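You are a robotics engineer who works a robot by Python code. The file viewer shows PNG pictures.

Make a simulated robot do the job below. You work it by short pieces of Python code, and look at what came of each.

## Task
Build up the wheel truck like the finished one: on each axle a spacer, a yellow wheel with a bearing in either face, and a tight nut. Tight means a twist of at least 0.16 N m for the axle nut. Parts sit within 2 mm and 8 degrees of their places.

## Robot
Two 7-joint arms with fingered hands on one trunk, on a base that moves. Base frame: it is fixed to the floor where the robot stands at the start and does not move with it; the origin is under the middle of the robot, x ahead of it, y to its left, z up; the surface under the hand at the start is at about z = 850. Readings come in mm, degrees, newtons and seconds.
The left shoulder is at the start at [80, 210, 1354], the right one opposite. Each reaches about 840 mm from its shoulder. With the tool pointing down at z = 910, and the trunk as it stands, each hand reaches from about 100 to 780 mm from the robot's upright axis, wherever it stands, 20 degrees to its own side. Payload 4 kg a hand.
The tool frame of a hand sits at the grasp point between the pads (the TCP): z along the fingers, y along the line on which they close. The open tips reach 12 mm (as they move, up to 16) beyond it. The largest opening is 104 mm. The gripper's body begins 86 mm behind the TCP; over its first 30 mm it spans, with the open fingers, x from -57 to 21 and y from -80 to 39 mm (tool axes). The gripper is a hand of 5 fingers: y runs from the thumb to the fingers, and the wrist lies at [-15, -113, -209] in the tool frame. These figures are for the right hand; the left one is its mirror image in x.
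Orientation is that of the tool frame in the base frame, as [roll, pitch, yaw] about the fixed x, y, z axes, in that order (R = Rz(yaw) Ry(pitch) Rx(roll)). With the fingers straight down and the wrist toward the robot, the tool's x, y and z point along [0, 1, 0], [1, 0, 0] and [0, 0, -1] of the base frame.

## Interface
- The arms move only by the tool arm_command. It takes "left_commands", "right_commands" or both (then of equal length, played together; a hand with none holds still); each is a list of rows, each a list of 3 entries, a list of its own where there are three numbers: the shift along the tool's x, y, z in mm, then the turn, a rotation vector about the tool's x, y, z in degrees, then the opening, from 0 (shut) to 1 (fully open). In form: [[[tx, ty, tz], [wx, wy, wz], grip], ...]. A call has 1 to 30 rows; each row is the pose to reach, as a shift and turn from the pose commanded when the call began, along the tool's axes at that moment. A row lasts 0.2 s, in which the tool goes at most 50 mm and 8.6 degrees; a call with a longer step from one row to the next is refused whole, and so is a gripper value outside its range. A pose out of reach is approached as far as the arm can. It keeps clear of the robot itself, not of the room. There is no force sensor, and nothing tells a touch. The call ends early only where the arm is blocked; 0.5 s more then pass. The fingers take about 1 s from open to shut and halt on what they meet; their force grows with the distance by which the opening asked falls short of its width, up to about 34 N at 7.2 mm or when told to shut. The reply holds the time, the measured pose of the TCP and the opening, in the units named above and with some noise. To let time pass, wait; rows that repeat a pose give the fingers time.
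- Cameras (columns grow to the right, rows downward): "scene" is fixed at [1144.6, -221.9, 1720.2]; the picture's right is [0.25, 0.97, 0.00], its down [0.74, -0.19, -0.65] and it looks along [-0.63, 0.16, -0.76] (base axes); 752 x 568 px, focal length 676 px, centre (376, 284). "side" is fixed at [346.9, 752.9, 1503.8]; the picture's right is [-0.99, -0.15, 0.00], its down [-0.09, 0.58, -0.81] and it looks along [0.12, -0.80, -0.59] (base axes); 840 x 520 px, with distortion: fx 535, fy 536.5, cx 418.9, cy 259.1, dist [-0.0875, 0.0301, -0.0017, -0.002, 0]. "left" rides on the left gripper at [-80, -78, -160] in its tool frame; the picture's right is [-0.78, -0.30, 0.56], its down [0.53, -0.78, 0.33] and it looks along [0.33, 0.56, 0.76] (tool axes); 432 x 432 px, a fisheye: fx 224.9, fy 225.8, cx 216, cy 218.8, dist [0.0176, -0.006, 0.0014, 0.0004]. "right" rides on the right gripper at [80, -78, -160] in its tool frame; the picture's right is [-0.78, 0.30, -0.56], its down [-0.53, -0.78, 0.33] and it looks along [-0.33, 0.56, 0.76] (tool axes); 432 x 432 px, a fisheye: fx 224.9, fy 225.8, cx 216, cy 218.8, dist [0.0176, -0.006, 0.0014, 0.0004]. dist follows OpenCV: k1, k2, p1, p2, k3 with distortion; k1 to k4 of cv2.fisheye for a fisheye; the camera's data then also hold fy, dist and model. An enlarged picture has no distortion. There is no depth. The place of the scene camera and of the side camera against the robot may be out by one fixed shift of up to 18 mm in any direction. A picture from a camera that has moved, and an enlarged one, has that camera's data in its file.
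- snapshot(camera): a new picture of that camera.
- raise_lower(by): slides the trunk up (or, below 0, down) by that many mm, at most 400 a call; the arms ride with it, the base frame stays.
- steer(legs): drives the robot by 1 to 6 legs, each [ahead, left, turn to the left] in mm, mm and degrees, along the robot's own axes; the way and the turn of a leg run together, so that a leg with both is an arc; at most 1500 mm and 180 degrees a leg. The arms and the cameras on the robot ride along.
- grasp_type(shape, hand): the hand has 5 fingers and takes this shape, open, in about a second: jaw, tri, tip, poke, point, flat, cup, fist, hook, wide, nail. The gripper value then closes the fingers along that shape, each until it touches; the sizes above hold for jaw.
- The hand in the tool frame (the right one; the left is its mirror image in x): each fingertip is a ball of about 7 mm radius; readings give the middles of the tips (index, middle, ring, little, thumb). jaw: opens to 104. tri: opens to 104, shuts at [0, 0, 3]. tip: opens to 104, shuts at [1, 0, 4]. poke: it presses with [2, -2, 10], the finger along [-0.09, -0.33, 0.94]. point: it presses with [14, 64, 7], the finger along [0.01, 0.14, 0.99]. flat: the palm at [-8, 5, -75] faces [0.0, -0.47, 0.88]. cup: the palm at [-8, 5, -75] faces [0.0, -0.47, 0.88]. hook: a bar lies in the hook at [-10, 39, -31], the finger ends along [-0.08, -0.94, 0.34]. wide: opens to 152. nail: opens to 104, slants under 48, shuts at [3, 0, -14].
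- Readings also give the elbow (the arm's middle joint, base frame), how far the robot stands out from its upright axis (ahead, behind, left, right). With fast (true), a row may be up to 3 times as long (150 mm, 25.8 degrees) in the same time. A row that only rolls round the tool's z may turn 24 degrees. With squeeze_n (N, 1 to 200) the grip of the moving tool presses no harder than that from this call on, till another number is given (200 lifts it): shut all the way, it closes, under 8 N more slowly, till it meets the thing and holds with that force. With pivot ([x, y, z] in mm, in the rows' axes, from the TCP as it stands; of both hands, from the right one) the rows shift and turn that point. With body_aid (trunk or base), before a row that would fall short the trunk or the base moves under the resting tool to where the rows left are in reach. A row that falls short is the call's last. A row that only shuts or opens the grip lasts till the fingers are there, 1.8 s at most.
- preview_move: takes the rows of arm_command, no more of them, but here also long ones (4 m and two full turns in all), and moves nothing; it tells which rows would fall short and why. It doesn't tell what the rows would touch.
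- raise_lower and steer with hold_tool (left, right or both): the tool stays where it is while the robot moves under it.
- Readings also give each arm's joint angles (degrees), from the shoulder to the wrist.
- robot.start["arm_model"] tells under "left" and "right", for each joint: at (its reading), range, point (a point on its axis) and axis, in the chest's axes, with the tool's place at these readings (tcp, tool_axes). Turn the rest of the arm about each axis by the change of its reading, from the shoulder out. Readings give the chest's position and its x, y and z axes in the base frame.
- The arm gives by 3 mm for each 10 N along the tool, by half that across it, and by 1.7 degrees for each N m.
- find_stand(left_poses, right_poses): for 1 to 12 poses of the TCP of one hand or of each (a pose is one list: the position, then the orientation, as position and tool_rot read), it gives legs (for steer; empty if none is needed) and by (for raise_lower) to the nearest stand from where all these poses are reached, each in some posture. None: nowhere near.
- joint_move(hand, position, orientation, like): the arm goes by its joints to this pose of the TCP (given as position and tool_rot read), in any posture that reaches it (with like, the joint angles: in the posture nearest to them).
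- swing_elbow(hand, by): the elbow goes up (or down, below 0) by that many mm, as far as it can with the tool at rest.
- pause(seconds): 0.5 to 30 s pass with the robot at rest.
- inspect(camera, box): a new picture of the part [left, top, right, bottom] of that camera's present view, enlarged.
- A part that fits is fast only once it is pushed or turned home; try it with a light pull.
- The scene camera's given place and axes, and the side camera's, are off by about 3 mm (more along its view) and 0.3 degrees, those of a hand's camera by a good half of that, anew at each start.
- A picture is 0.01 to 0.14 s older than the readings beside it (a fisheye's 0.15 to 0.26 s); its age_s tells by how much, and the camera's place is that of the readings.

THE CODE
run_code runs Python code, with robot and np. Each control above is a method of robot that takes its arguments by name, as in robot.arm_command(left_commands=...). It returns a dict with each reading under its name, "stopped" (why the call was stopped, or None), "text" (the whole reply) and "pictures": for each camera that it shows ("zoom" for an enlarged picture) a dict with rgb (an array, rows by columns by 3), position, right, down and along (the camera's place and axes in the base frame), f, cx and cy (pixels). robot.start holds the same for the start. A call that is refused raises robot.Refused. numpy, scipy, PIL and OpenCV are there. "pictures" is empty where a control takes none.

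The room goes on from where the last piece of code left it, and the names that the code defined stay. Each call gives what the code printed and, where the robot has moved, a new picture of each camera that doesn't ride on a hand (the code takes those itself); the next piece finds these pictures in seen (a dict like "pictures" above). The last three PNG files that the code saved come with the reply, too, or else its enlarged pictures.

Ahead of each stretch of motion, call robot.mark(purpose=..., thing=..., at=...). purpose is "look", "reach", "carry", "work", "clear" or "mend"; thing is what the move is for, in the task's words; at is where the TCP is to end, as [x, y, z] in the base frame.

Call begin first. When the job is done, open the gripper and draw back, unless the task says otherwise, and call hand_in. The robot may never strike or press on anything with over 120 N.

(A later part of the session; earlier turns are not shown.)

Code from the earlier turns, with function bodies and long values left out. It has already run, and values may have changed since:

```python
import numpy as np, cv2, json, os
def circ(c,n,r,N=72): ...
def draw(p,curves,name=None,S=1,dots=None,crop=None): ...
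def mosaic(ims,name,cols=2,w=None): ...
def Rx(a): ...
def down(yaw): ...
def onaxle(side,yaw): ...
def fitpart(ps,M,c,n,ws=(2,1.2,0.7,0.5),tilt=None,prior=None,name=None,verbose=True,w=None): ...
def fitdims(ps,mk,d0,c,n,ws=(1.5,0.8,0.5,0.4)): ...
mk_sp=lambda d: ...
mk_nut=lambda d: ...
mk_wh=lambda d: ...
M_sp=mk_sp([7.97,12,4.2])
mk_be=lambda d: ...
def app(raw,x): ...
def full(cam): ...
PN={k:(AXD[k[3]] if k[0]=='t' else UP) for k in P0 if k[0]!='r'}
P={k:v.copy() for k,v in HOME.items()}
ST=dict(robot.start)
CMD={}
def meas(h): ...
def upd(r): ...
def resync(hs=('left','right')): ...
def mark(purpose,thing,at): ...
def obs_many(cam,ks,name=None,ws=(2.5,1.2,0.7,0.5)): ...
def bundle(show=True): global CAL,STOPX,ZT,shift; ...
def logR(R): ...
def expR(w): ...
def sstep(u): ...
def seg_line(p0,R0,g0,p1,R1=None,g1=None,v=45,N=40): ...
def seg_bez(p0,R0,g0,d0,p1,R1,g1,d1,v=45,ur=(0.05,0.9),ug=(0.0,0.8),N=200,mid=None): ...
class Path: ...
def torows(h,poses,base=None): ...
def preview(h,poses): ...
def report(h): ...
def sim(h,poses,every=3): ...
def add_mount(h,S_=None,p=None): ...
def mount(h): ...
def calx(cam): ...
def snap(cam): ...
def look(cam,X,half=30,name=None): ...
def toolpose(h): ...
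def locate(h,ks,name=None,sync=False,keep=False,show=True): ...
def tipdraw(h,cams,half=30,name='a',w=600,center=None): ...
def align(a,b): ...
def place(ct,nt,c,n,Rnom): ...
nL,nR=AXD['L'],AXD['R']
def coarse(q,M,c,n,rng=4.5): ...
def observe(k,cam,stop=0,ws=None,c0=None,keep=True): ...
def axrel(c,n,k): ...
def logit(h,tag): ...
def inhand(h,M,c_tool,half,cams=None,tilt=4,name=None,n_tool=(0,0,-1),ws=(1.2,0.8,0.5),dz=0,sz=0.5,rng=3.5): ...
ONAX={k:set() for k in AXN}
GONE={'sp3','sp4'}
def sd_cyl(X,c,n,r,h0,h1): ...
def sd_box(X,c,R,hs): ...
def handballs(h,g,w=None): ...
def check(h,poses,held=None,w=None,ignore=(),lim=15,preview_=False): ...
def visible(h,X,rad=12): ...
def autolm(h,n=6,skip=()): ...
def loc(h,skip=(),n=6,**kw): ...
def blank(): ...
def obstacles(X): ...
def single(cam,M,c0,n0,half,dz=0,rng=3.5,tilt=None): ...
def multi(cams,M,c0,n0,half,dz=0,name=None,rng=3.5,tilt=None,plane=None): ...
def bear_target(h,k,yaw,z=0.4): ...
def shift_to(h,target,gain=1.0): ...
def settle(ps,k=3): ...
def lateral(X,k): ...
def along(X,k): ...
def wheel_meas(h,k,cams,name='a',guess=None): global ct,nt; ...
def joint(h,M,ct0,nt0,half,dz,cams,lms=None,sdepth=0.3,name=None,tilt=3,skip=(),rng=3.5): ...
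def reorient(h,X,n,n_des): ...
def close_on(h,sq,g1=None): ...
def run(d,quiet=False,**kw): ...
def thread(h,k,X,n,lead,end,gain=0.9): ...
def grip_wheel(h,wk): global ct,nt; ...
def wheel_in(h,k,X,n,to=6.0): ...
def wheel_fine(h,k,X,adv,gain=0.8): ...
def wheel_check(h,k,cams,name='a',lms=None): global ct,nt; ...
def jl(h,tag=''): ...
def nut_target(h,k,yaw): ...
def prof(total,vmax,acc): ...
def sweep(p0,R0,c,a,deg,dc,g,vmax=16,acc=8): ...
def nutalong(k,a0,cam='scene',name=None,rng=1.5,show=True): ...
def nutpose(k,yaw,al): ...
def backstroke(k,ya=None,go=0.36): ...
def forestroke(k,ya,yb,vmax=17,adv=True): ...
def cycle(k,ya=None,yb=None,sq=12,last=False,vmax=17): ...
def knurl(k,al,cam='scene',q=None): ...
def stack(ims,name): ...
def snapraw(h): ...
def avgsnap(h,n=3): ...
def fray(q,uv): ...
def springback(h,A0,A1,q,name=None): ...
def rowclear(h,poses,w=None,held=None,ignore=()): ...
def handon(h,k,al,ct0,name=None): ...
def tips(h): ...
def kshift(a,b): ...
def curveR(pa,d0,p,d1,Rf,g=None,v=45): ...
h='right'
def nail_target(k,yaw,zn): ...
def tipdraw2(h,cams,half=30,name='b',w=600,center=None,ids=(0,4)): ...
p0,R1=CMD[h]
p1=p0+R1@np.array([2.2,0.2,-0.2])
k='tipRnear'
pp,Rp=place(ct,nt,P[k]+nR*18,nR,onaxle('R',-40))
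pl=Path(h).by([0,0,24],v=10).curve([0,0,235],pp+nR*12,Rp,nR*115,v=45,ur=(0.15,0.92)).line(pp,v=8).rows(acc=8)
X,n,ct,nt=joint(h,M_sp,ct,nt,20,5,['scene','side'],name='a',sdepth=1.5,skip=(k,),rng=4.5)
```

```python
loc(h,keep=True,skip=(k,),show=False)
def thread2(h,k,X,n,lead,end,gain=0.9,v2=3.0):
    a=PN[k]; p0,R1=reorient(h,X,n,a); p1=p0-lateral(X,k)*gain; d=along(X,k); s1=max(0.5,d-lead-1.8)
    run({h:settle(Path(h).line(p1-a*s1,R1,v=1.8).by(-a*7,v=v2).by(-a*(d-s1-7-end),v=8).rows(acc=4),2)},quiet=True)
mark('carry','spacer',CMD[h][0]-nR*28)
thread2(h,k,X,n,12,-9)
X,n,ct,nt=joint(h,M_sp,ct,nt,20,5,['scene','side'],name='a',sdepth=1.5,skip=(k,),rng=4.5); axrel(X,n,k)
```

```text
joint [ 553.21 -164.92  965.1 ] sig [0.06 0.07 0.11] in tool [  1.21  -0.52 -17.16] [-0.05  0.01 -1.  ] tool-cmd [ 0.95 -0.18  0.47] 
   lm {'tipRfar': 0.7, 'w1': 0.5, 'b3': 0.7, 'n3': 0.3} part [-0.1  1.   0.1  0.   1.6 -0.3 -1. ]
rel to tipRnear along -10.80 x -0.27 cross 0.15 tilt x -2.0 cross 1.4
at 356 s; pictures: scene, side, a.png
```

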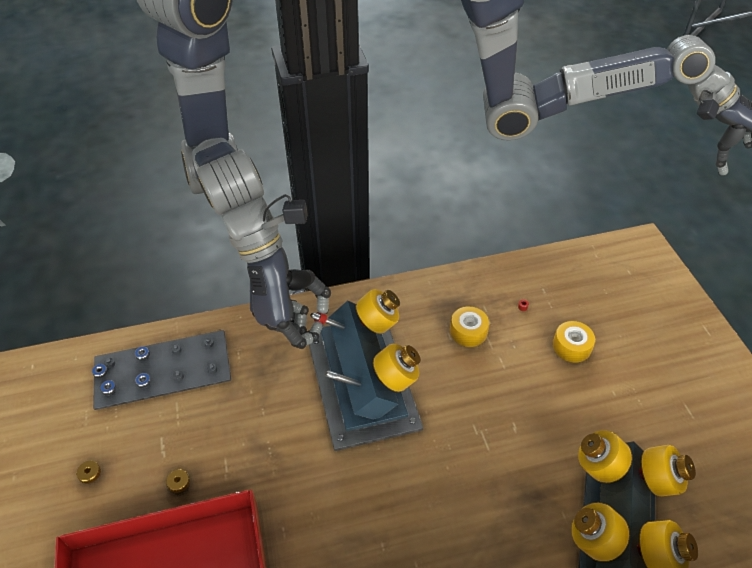

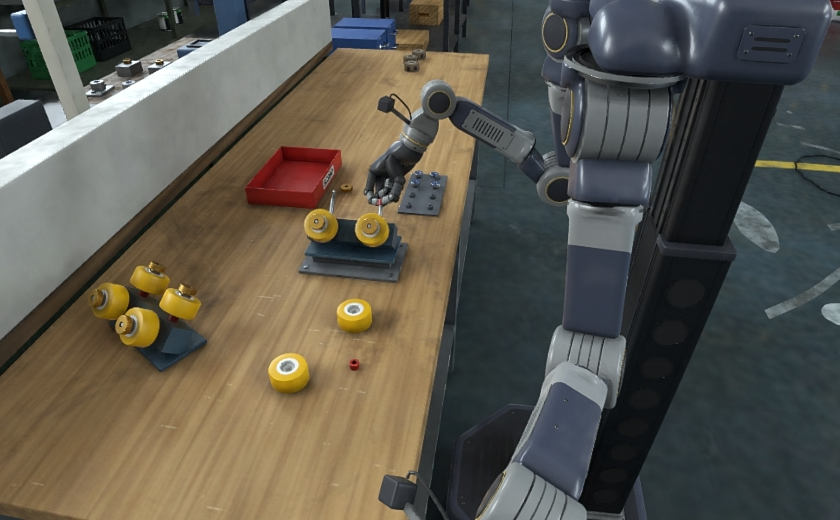

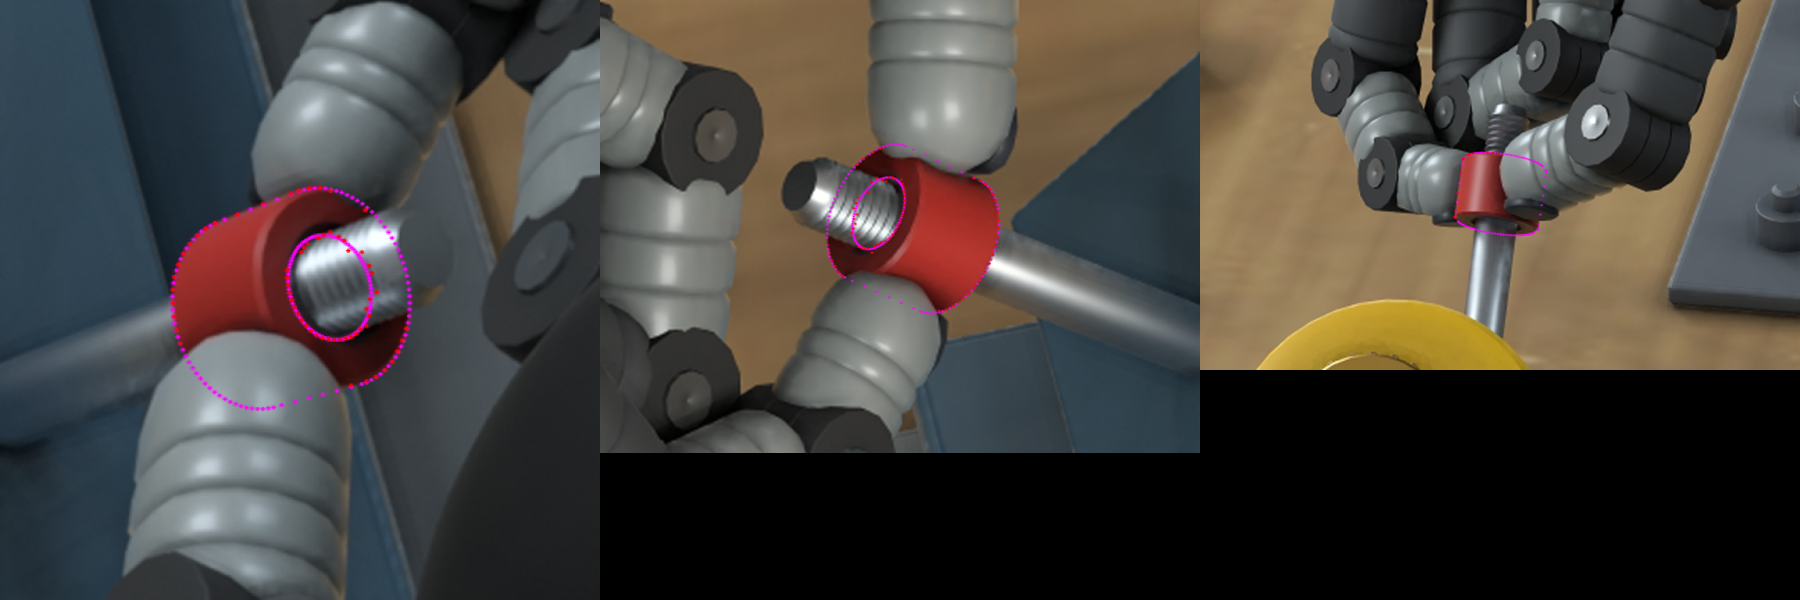

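```python
ONAX[k].add('sp'); NT=np.array([2.6,-0.6,-14.5])
p0,R1=CMD[h]; pt,Rt=nail_target('sp2',45,ZT+0.6); ph=pt+[0,0,4.0]-np.array([1.2,-0.2,-1.6])
mark('clear','spacer',p0+nR*30)
pa=Path(h); pa.pts=[(p0,R1,0.27,45)]
pl=[(p0,R1,0.27)]+pa.by(nR*28,v=20).curve(nR*105,ph+[0,0,32],Rt,[0,0,230],g=0.27,v=45,ur=(0.08,0.85)).line(ph+[0,0,12],v=14).line(ph,v=6).rows(acc=9)
check(h,pl,ignore=('table',k,'sp2'),lim=40); rowclear(h,pl)
run({h:pl[:4]},quiet=True) if False else None
print(preview(h,pl)[:200].split('\n')[0])
```

```text
right 24 rows; ik err 0.1 joint use 0.85 end q [-15.  50. -81.  67.  23. -54.  47.] elbow [ 432. -215. 1088.] | near (mm,row,ball): {'block': (19.0, 0, 0), 'truckbase': (35.6, 0, 2), 'tipLnear_wheel': (24.2, 0, 0), 'tipLnear_nut': (37.2, 9, 2), 'w3': (18.0, 23, 6)}
tipRnear 7 | tipRnear 7 | tipRnear 7 | tipRnear 13 | tipRnear 14 | tipRnear 19 | tipRnear 34 | tipLnear_wheel 42 | tipLnear_wheel 35 | tipLnear_nut 37 | tipLnear_nut 46 | tipLnear_nut 65 | tipLnear_nut 86 | tipLnear_nut 104 | w1 118 | w1 100 | w1 79 | sp2 54 | sp2 30 | sp2 13 | sp2 5 | table -2 | table -8 | table -13
every row is in reach
at 356 s; pictures: scene, side
```

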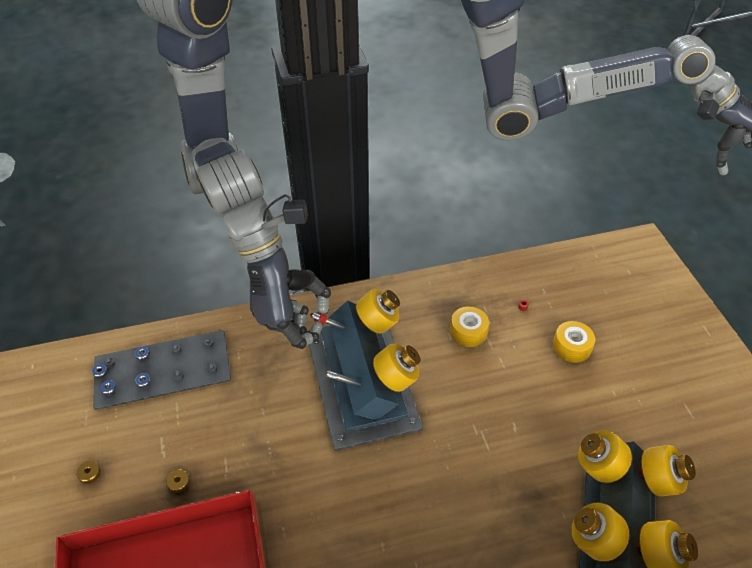

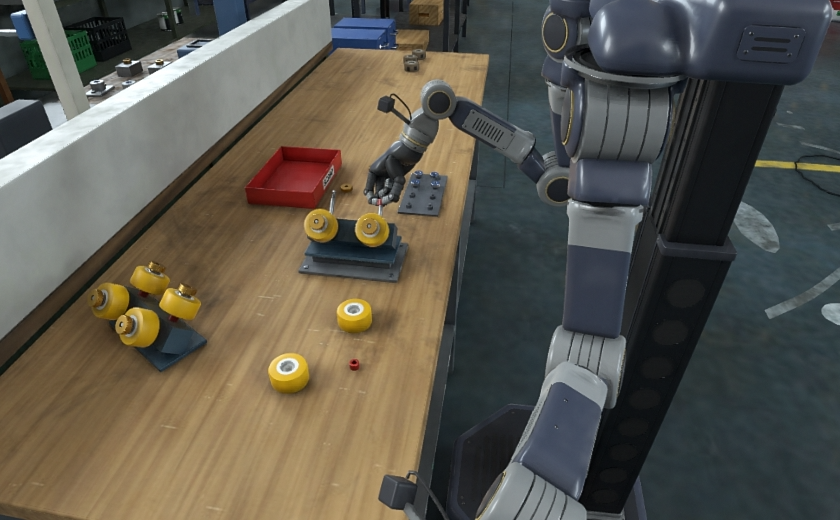

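```python
pt,Rt=nail_target('sp2',41,ZT+0.6); ph=pt+[0,0,4.0]-np.array([1.2,-0.2,-1.6])
pa=Path(h); pa.pts=[(p0,R1,0.27,45)]
pl=pa.by(nR*28,v=20).curve(nR*105,ph+[0,0,32],Rt,[0,0,230],g=0.27,v=45,ur=(0.08,0.85)).line(ph+[0,0,12],v=14).line(ph,v=6).rows(acc=9)
mark('clear','spacer',p0+nR*30); run({h:[(p0,R1,0.27)]},quiet=True)
mark('reach','spacer',pt); run({h:settle(pl)},quiet=True)
def seated(k,M,al,half=20,dz=5,cams=('scene',),name=None):
    X,n=multi(list(cams),M,P[k]+PN[k]*al,PN[k],half,dz,name=name,plane=1.5); axrel(X,n,k); return X
X,n,ct,nt=joint(h,M_sp,Rt.T@(P['sp2']-pt-[0,0,4]),np.array([0,0,-1.]),20,5,['side'],name='a',sdepth=3,skip=('sp2',),rng=4.5); print(X-P['sp2'],ST['right_fingertips'])
mosaic([look('scene',P[k]-nR*40,45)['rgb'],look('side',P['sp2']+[30,20,20],75)['rgb']],'b',cols=2,w=750)
```

```text
joint [530.45 174.75 862.2 ] sig [0.21 0.55 0.62] in tool [  1.23  -0.96 -13.14] [-0.  0. -1.] tool-cmd [ 0.49  1.21 -0.62] 
   lm {} part [-0.1 -0.   0.3 -0.1 -0.1]
[-0.12  0.18  0.21] [[2.8, 21.0, -12.9], [-8.2, -3.7, -48.5], [-25.0, -6.6, -55.9], [-36.4, -7.9, -61.7], [1.3, -22.7, -14.4]]
at 362 s; pictures: scene, side, a.png, b.png
```

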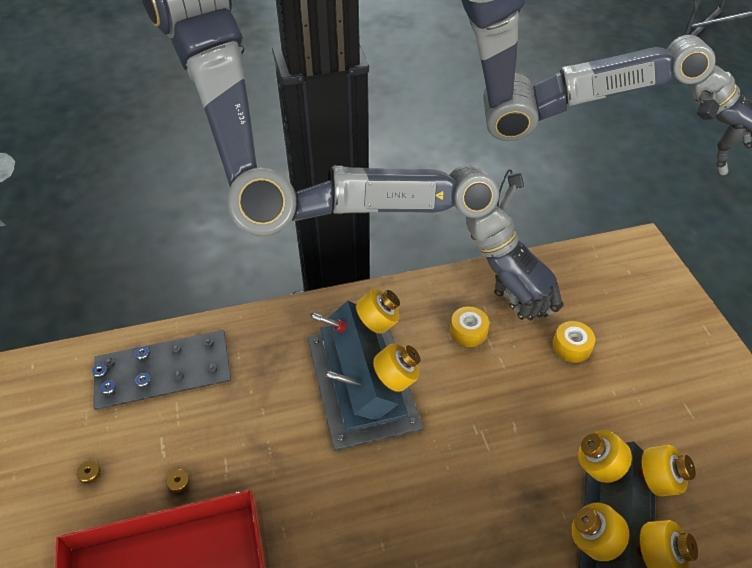

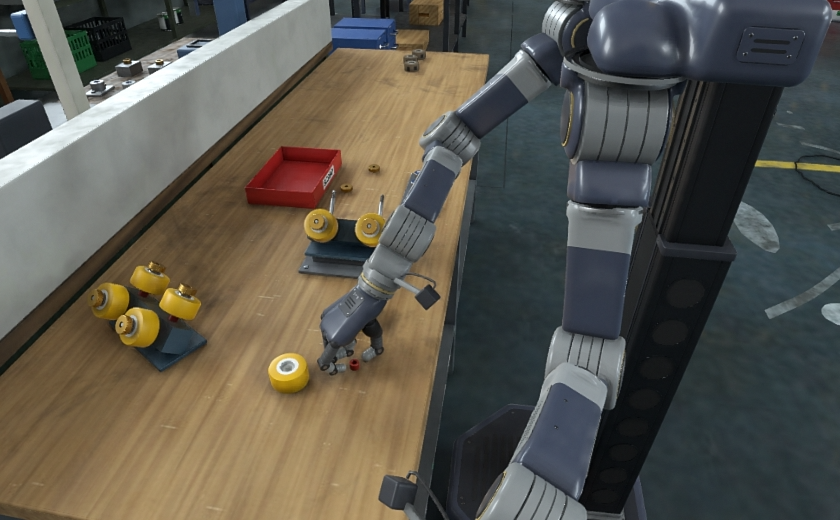

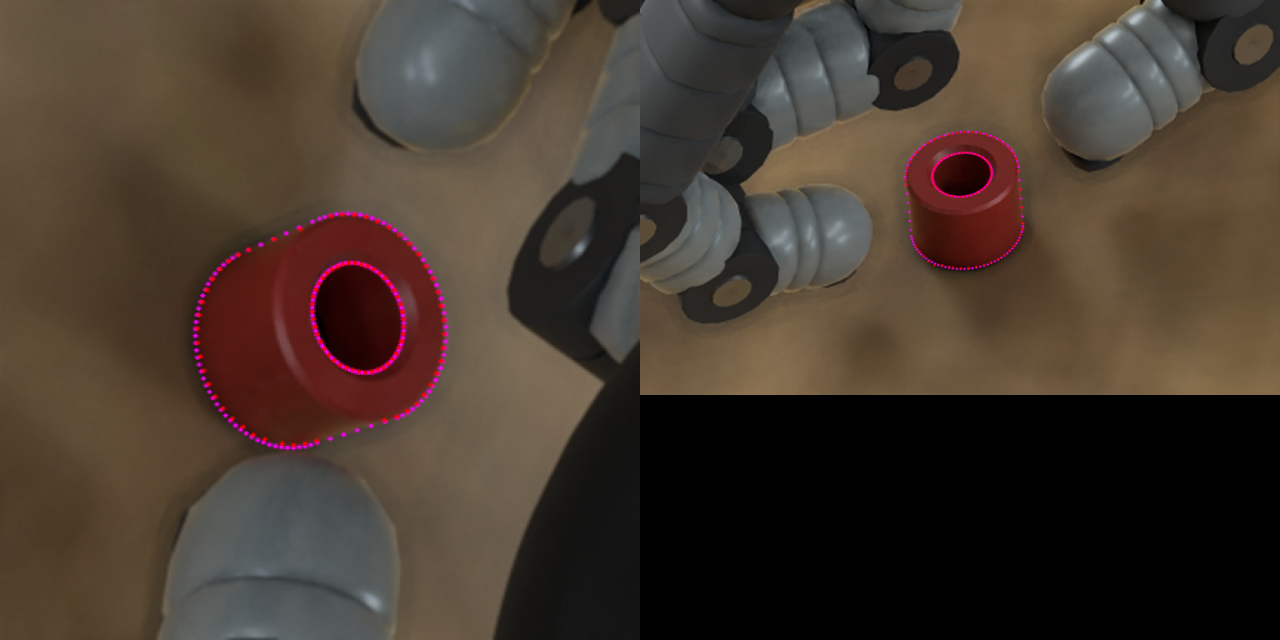

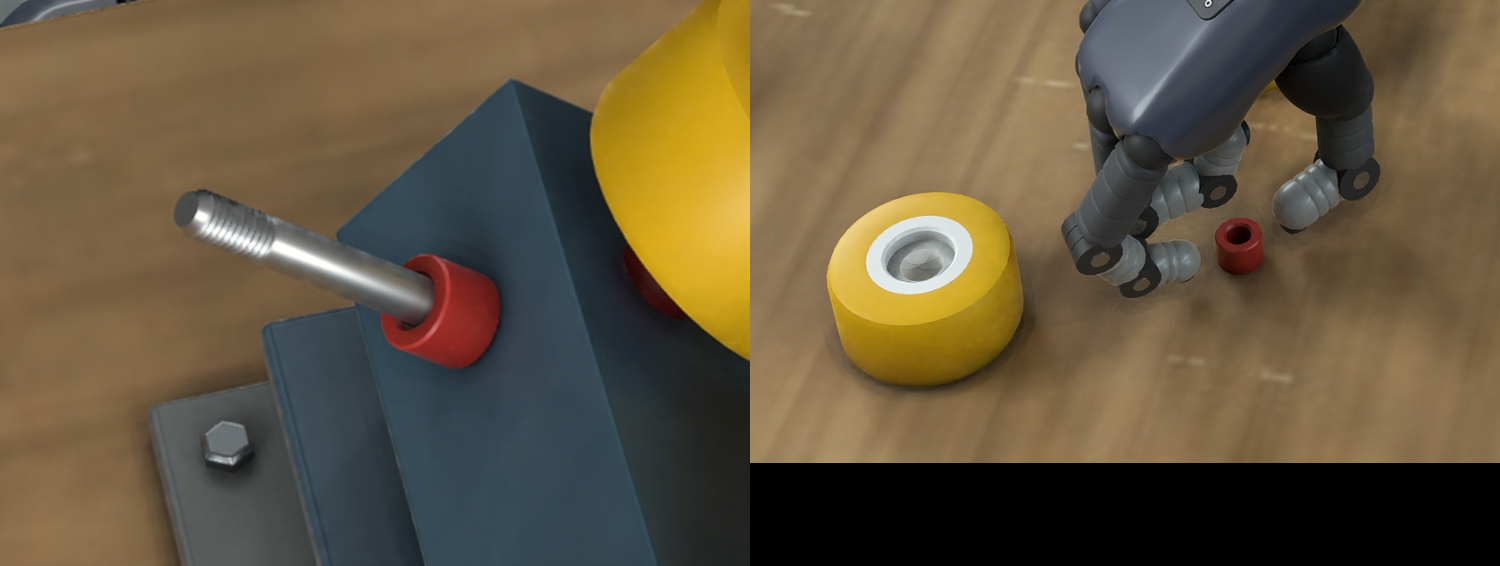

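```python
p0,R1=CMD[h]; d=ct-np.array([2.6,-0.6,-18.3]); d[0]*=0.75; p1=p0+R1@d
run({h:[(p0+(p1-p0)*u,R1,0.27) for u in(0.35,0.7,0.92,1,1)]+[(p1,R1,0.0),(p1,R1,0.0)]},quiet=True,squeeze_n=5); GONE.add('sp2')
X,n,ct,nt=joint(h,M_sp,np.array([2.6,-1,-18.8]),np.array([0,0,-1.]),20,5,['side'],name='a',sdepth=3); print(X-P['sp2'],ST['right_fingertips'],ST['right_opening'])
k='tipRfar'
pp,Rp=place(ct+[-0.5,0.6,0.8],nt,P[k]+nR*18,nR,onaxle('R',-40)); pp=pp-np.array([1.3,-1.0,1.0])
pl=Path(h).by([0,0,24],v=10).curve([0,0,235],pp+nR*12,Rp,nR*115,v=45,ur=(0.15,0.92)).line(pp,v=8).rows(acc=8)
check(h,pl,held=(ct,nt,8,12),w=12,ignore=('table',k),lim=40); print(preview(h,pl)[:300].split('\n')[0]); rowclear(h,pl,w=12,held=(ct,nt,8,12))
```

```text
joint [528.78 175.34 863.43] sig [0.2  0.54 0.61] in tool [  3.55  -1.45 -19.6 ] [ 0.    0.02 -1.  ] tool-cmd [ 0.29  1.36 -0.69] 
   lm {} part [ 0.   0.  -0.4  0.   0. ]
[-1.79  0.78  1.44] [[3.5, 11.6, -13.9], [-9.1, -3.6, -53.8], [-25.4, -6.7, -61.3], [-36.6, -7.2, -66.5], [3.1, -15.3, -15.2]] 10.3
right 23 rows; ik err 0.0 joint use 0.75 end q [ 53.  41. -72.  98.  42. -75.  80.] elbow [ 311. -421. 1054.] | near (mm,row,ball): {'w1': (37.6, 0, 11), 'w3': (22.1, 0, 6)}
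every row is in reach
table -10 | table -0 | table 10 | table 27 | table 50 | w1 67 | w1 83 | w1 104 | tipLnear_nut 106 | tipLnear_nut 86 | tipLnear_nut 70 | tipLnear_nut 57 | tipLfar_wheel 52 | tipLfar_wheel 47 | tipLfar_wheel 52 | tipRfar 45 | tipRfar 31 | tipRfar 26 | tipRfar 23 | tipRfar 15 | tipRfar 4 | tipRfar -0 | tipRfar -0
at 365 s; pictures: scene, side, a.png
```

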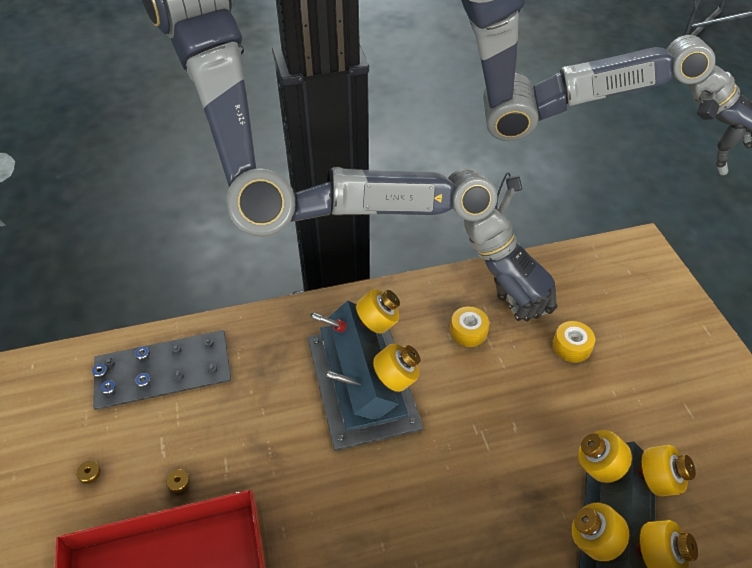

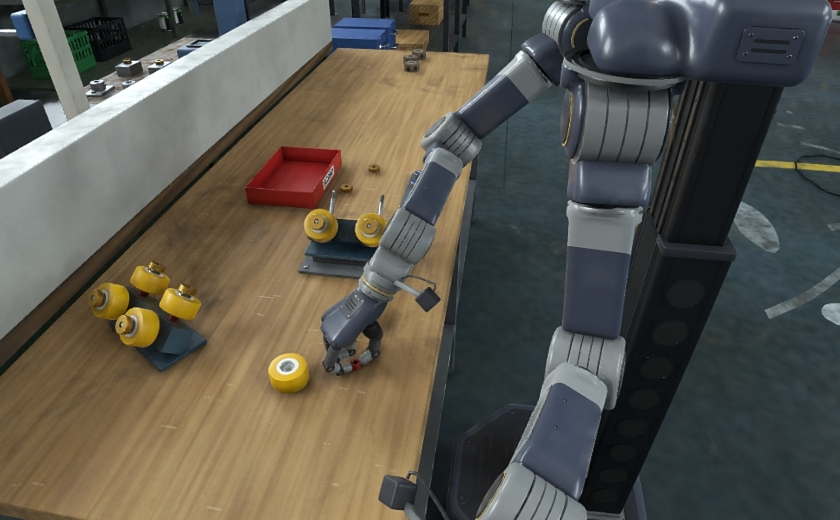

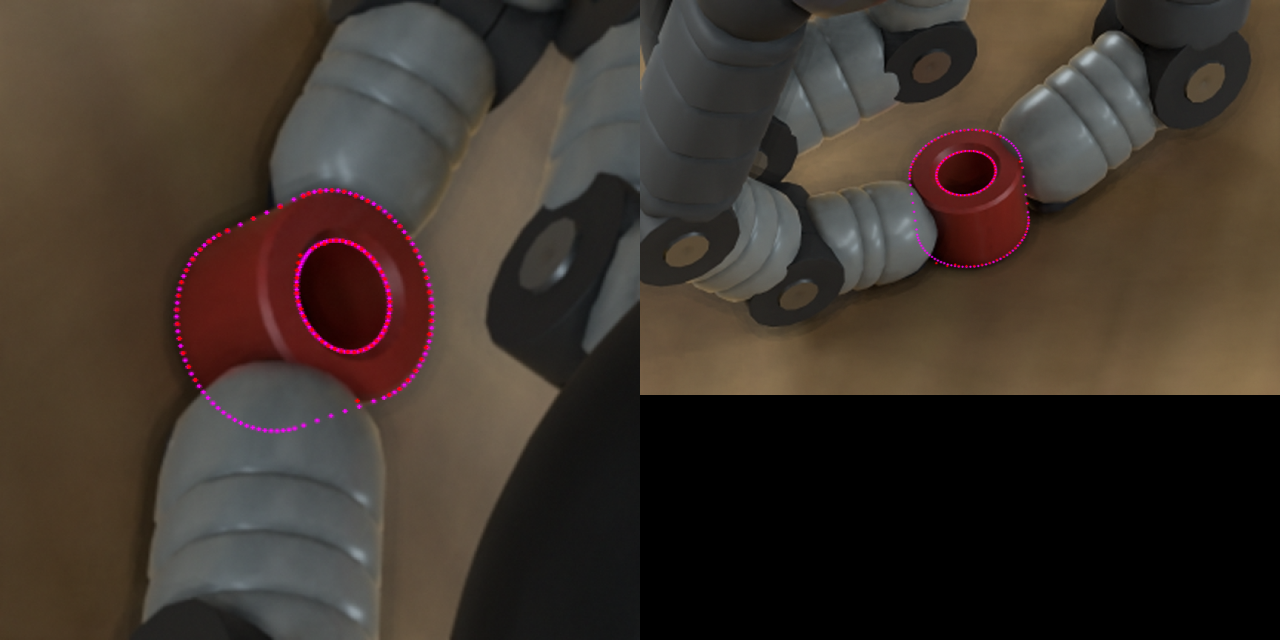

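```python
mark('carry','spacer',pp)
run({h:settle(pl)},quiet=True)
X,n,ct,nt=joint(h,M_sp,ct+[-0.8,0.6,1.2],nt,20,5,['scene','side'],name='a',sdepth=1.5,skip=(k,),rng=4.5); axrel(X,n,k)
```

```text
joint [ 653.53 -184.43  986.12] sig [0.09 0.07 0.11] in tool [  3.04  -0.5  -18.51] [-0.    0.05 -1.  ] tool-cmd [ 1.16 -0.04  2.1 ] 
   lm {'tipRnear': 1.1, 'w1': 0.2, 'n3': 0.4} part [ 0.5 -0.  -0.  -0.2 -2.1 -2.6  0.9]
rel to tipRfar along 17.81 x 0.12 cross 1.29 tilt x 1.1 cross -0.9
at 371 s; pictures: scene, side, a.png
```

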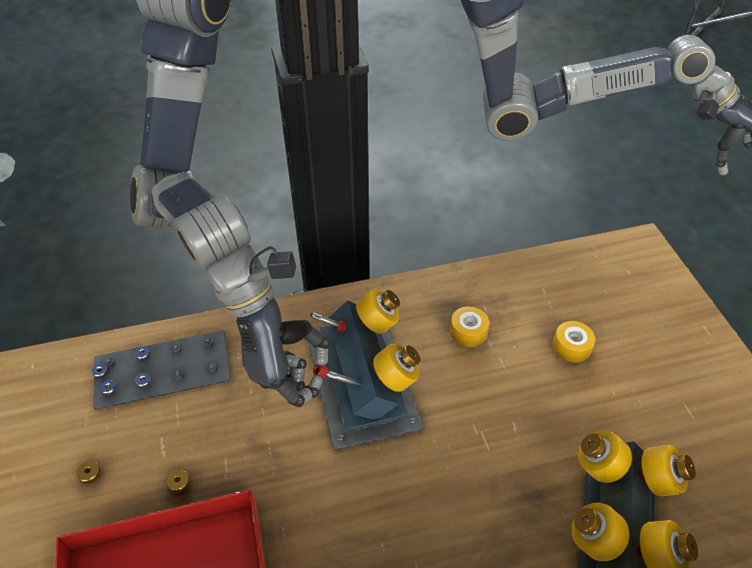

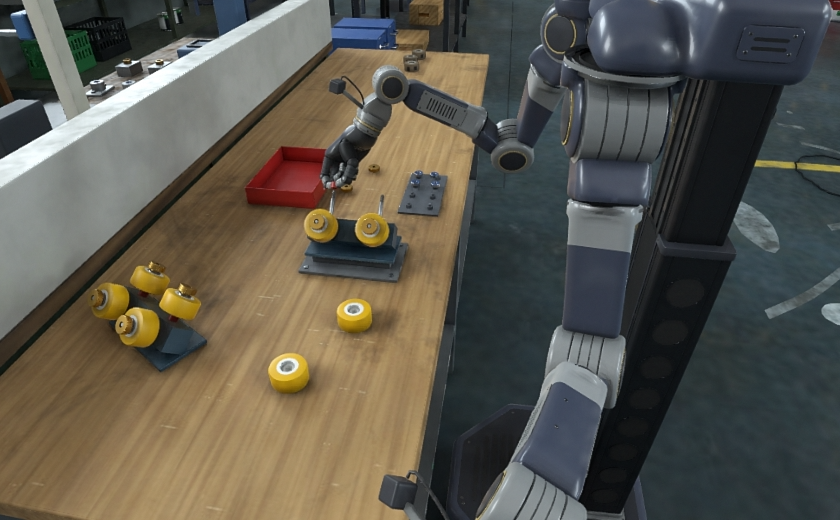

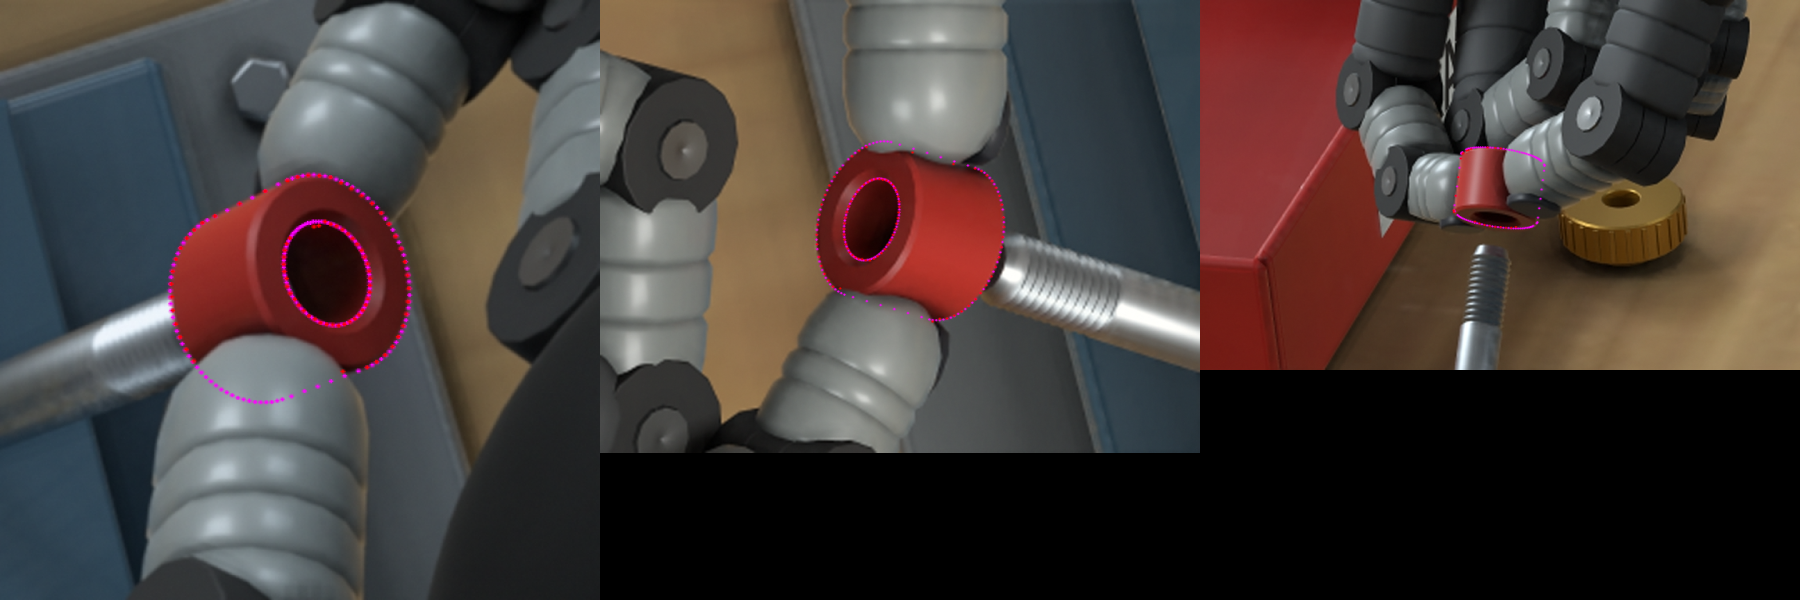

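```python
loc(h,keep=True,skip=(k,),show=False)
mark('carry','spacer',CMD[h][0]-nR*27)
thread2(h,k,X,n,12,-9)
X,n,ct,nt=joint(h,M_sp,ct,nt,20,5,['scene','side'],name='a',sdepth=1.5,skip=(k,),rng=4.5); axrel(X,n,k)
ims=[]
for c in('scene','side'):
    q=look(c,P['b8']+[10,8,-3],48); u=np.array([np.cos(np.radians(60)),np.sin(np.radians(60)),0]); z=np.array([0,0,1.])
    ims.append(draw(q,[circ(P['b8']+u*25*s+[0,0,1],z,7,24) for s in(1,-1)]+[circ(P['b8'],z,11,30)]))
mosaic(ims,'b',cols=2,w=850)
```

```text
joint [ 652.95 -165.23  965.04] sig [0.05 0.07 0.08] in tool [  3.14  -0.46 -18.23] [-0.02  0.03 -1.  ] tool-cmd [0.6  0.81 0.96] 
   lm {'tipRnear': 0.3, 'w1': 0.2, 'n3': 0.3} part [ 0.3  0.   0.1  0.9  0.3  0.3 -0.3]
rel to tipRfar along -10.68 x -0.46 cross -0.04 tilt x -1.5 cross -0.1
at 373 s; pictures: scene, side, a.png, b.png
```

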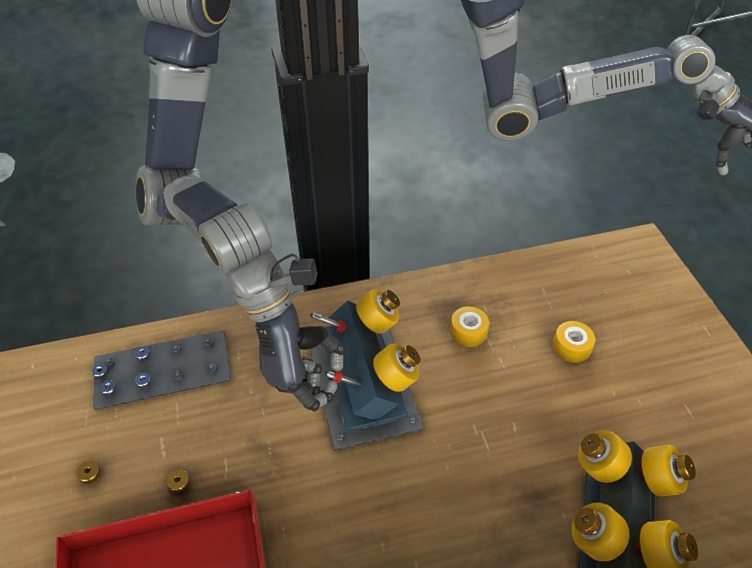

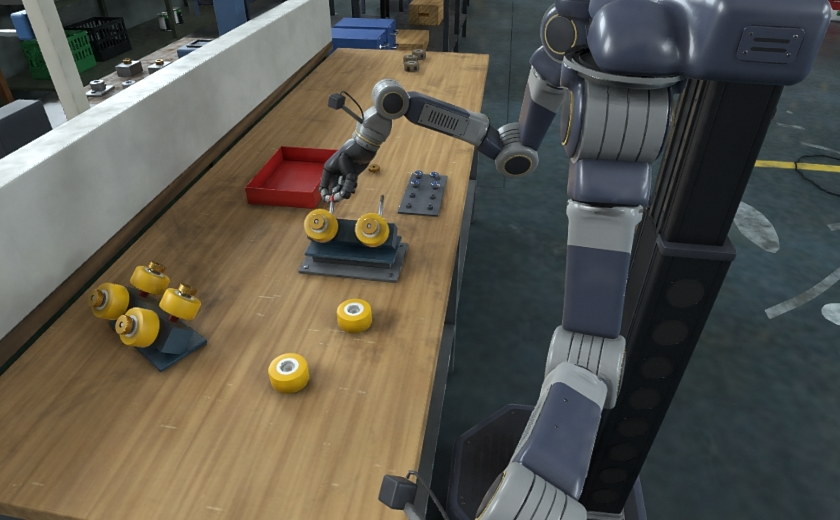

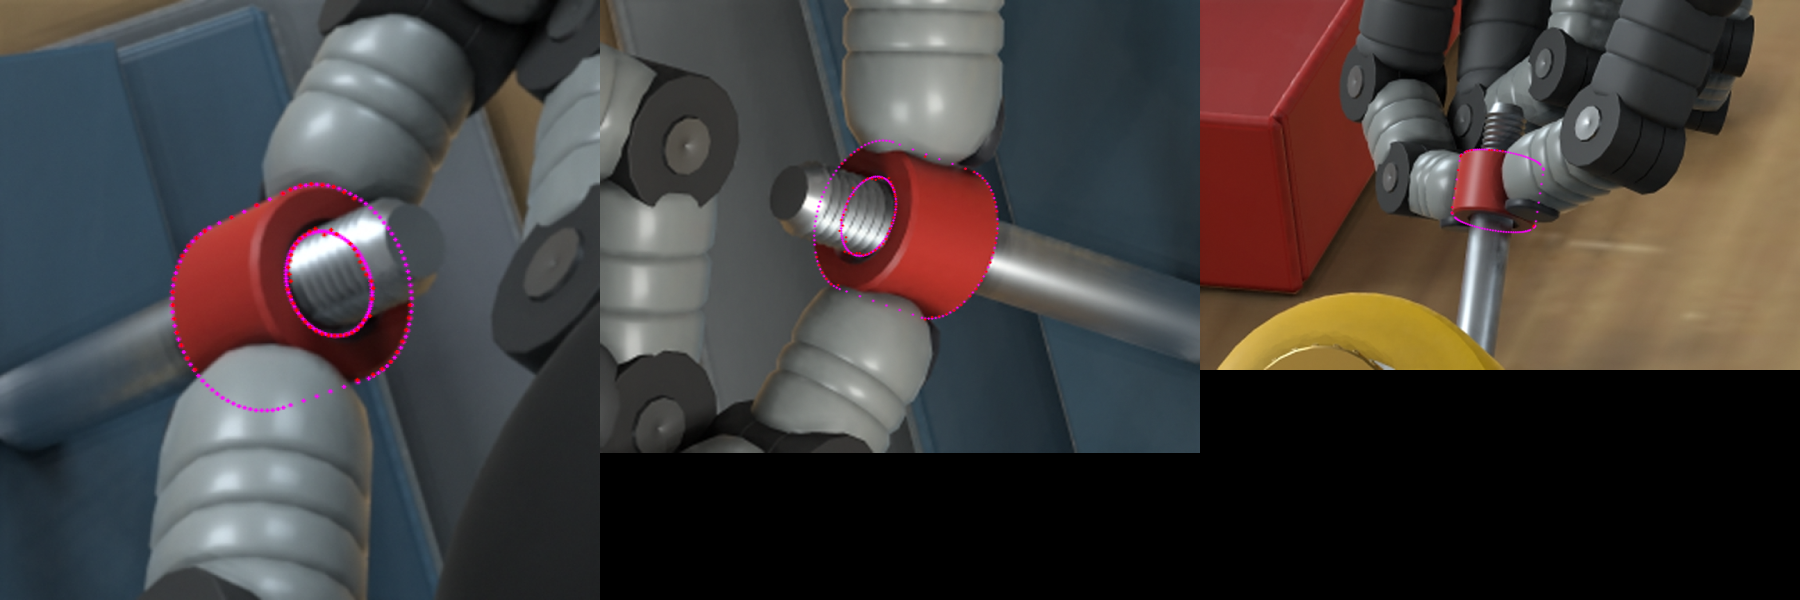

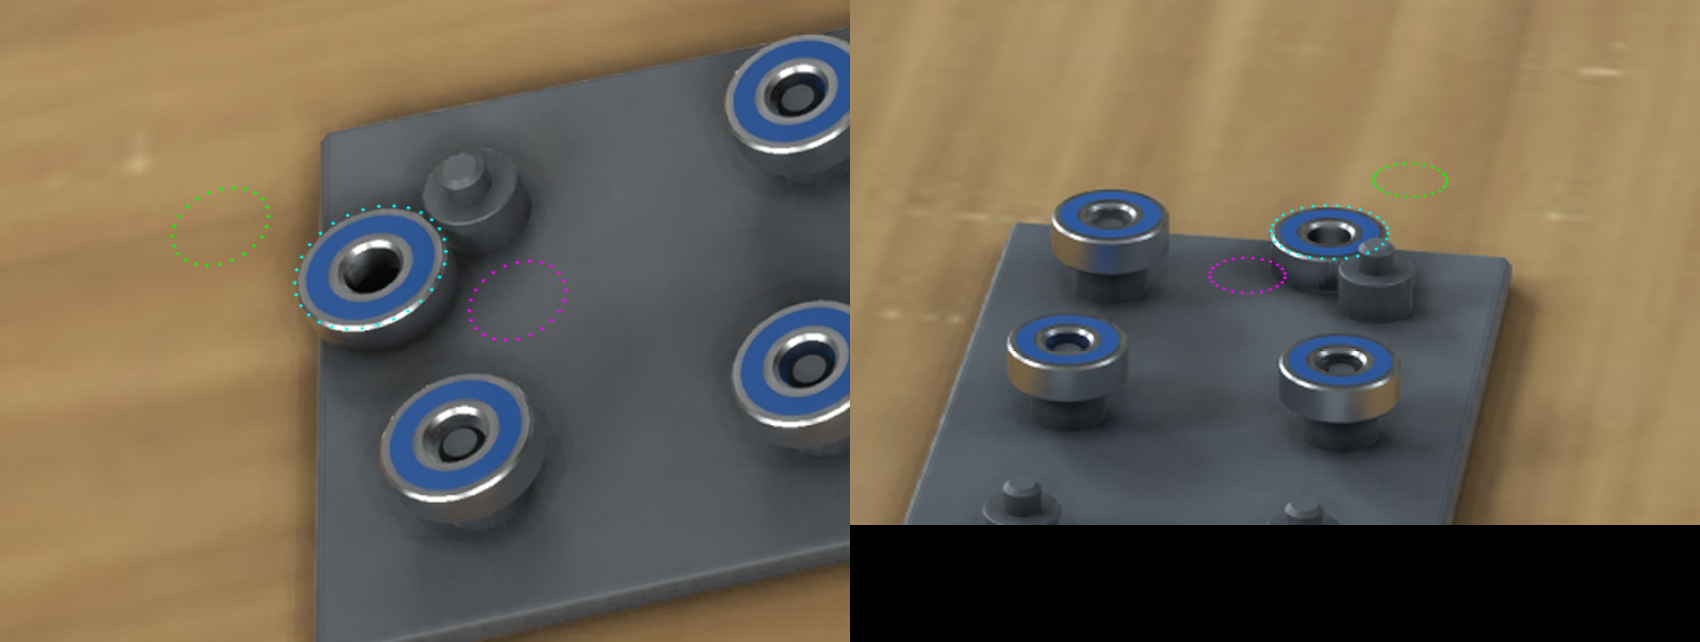

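```python
ONAX[k].add('sp'); ZP=856.1
p0,R1=CMD[h]; Rt=down(64)@Rx(-3.5); CB=np.array([2.7,-0.6,-13.3])
pt=P['b8']-Rt@CB; ph=pt+[0,0,6.5]
pa=Path(h); pa.pts=[(p0,R1,0.27,45)]
pl=pa.by(nR*28,v=20).curve(nR*70,ph+[0,0,32],Rt,[0,0,110],g=0.32,v=45,ur=(0.08,0.9)).line(ph+[0,0,12],v=14).line(ph,v=6).rows(acc=9)
check(h,pl,ignore=('table',k,'b8'),lim=40); rowclear(h,pl); t=preview(h,pl); print(t[:200].split('\n')[0])
if t.startswith('every'):
    mark('clear','spacer',p0+nR*30); run({h:[(p0,R1,0.27)]},quiet=True)
    mark('reach','bearing',pt); run({h:settle(pl)},quiet=True)
    loc(h,name='a',keep=True); p,R=toolpose(h); print(R.T@(P['b8']-p),ST['right_fingertips'])
    tipdraw2(h,['right','scene','side'],half=36)
```

```text
right 23 rows; ik err 0.0 joint use 0.85 end q [ 90.  46. -71.  64.  83. -90. -98.] elbow [ 188. -467. 1070.] | near (mm,row,ball): {'block': (23.8, 0, 0), 'truckbase': (37.5, 0, 2), 'tipLfar_wheel': (28.9, 0, 0), 'b4': (-2.1, 20, 2), 'b7': (15.2, 22, 3), 'b3': (17.4, 22, 4)}
tipRfar 7 | tipRfar 7 | tipRfar 17 | tipRfar 33 | tipRfar 52 | tipRfar 73 | tipRfar 93 | tipRfar 114 | table 123 | table 122 | b3 114 | b3 101 | b3 92 | b3 84 | b3 76 | b3 64 | b4 50 | b4 30 | b4 11 | b4 -1 | b4 -2 | table -2 | table -7
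every row is in reach
locate right [ 494.22 -493.86  856.53] vs cmd [ 1.98 -0.4   0.1 ] [-0.13 -0.13  0.07] vs reading [-1.18 -1.36 -0.77] res {'b8': 1.6, 'b7': 1.0, 'b4': 32.1, 'tipRnear': 0.4, 'tipRfar': 0.3, 'w1': 0.2}
[ 4.63 -1.5  -6.76] [[3.0, 23.9, -14.0], [-8.6, -3.1, -46.5], [-24.7, -7.4, -54.8], [-36.0, -8.0, -61.9], [1.9, -24.1, -15.3]]
at 380 s; pictures: scene, side, a.png, b.png
```

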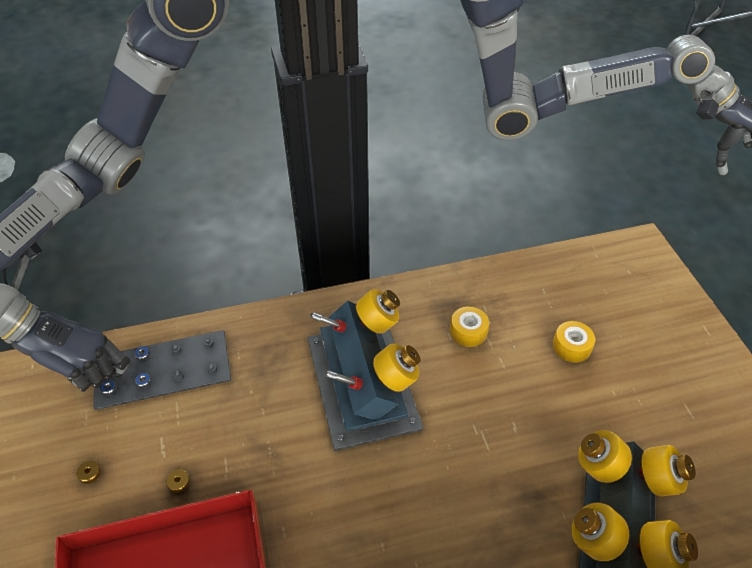

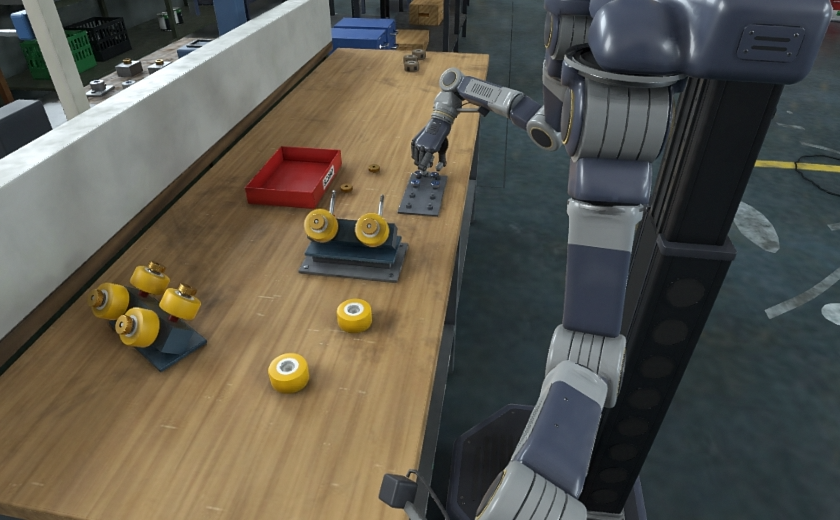

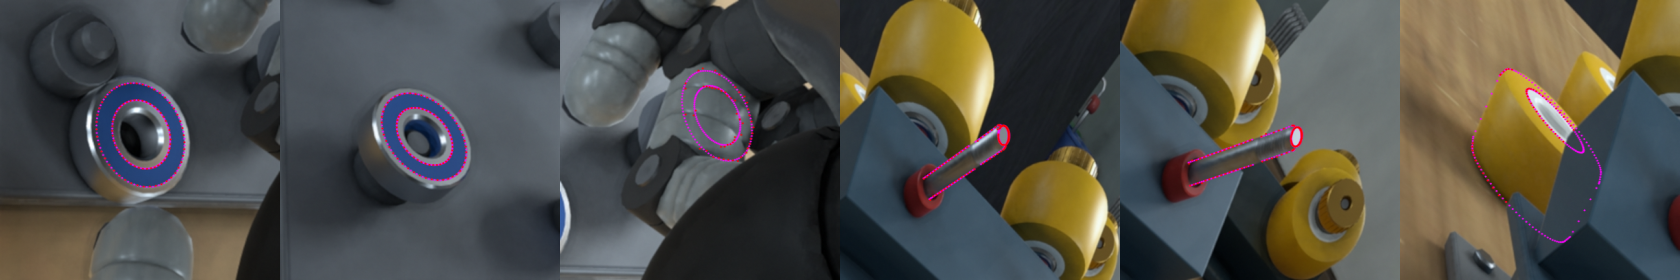

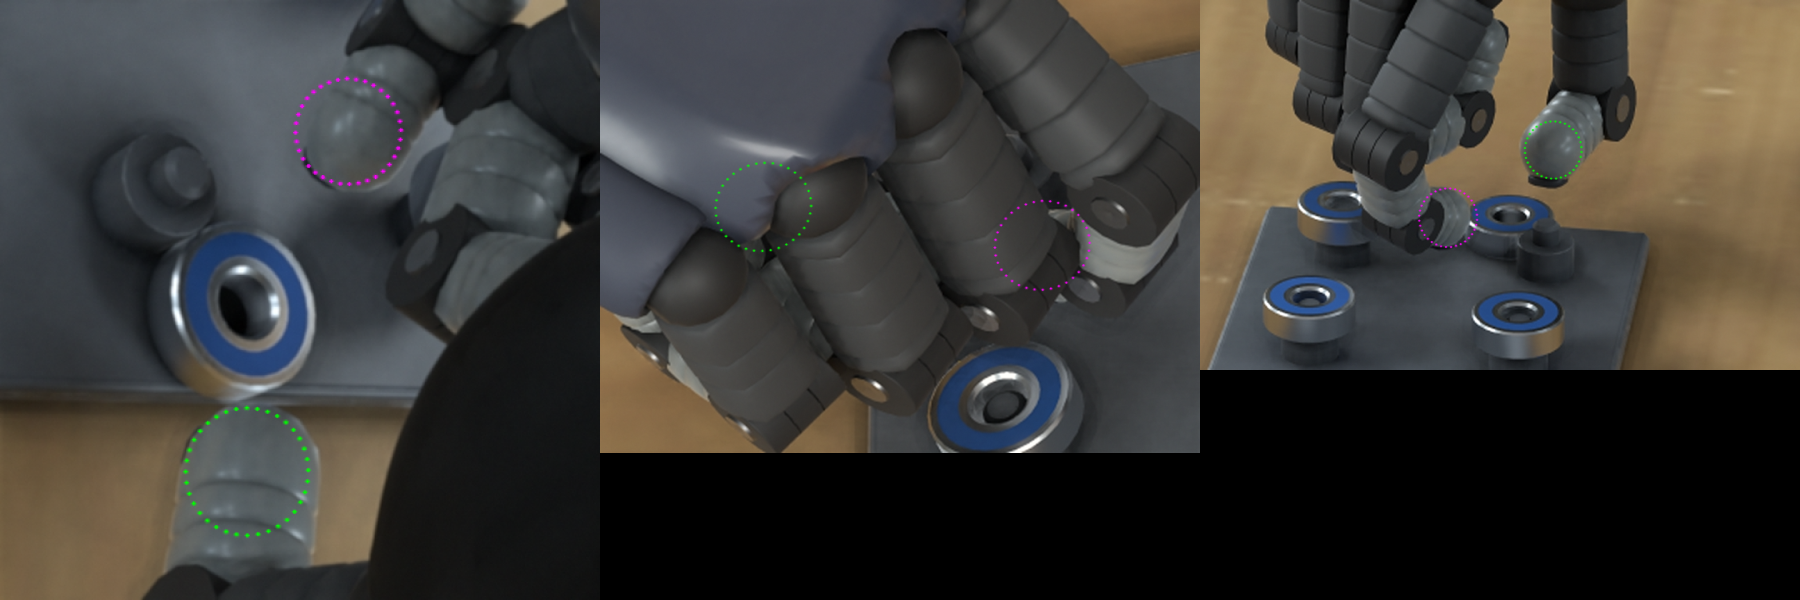

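```python
p,R=loc(h,skip=('b4','w1')); cb=R.T@(P['b8']-p); print(cb)
p0,R1=CMD[h]; d=cb-np.array([2.7,-0.8,-14.5]); d[0]*=0.9; p1=p0+R1@d
run({h:[(p0+(p1-p0)*u,R1,0.32) for u in(0.25,0.55,0.8,0.95,1,1,1)]},quiet=True)
p,R=loc(h,skip=('b4','w1')); cb=R.T@(P['b8']-p); print(cb,ST['right_fingertips'])
tipdraw2(h,['right','side'],half=30,w=800)
```

```text
locate right [ 494.33 -493.77  856.61] vs cmd [ 2.09 -0.3   0.18] [-0.12 -0.15  0.07] vs reading [-1.07 -1.27 -0.69] res {'b8': 0.6, 'b7': 0.3, 'tipRnear': 0.5, 'tipRfar': 0.6}
[ 4.69 -1.64 -6.69]
locate right [ 490.97 -492.72  848.34] vs cmd [ 0.49  0.29 -0.23] [-0.14 -0.09  0.06] vs reading [-0.13 -0.42  0.04] res {'b8': 0.5, 'b7': 0.5, 'tipRnear': 0.3, 'tipRfar': 0.3}
[  1.2   -0.58 -14.89] [[1.7, 23.0, -14.9], [-8.6, -3.1, -46.5], [-24.7, -7.4, -54.8], [-36.0, -8.0, -61.9], [1.9, -24.1, -15.3]]
at 382 s; pictures: scene, side, b.png
```

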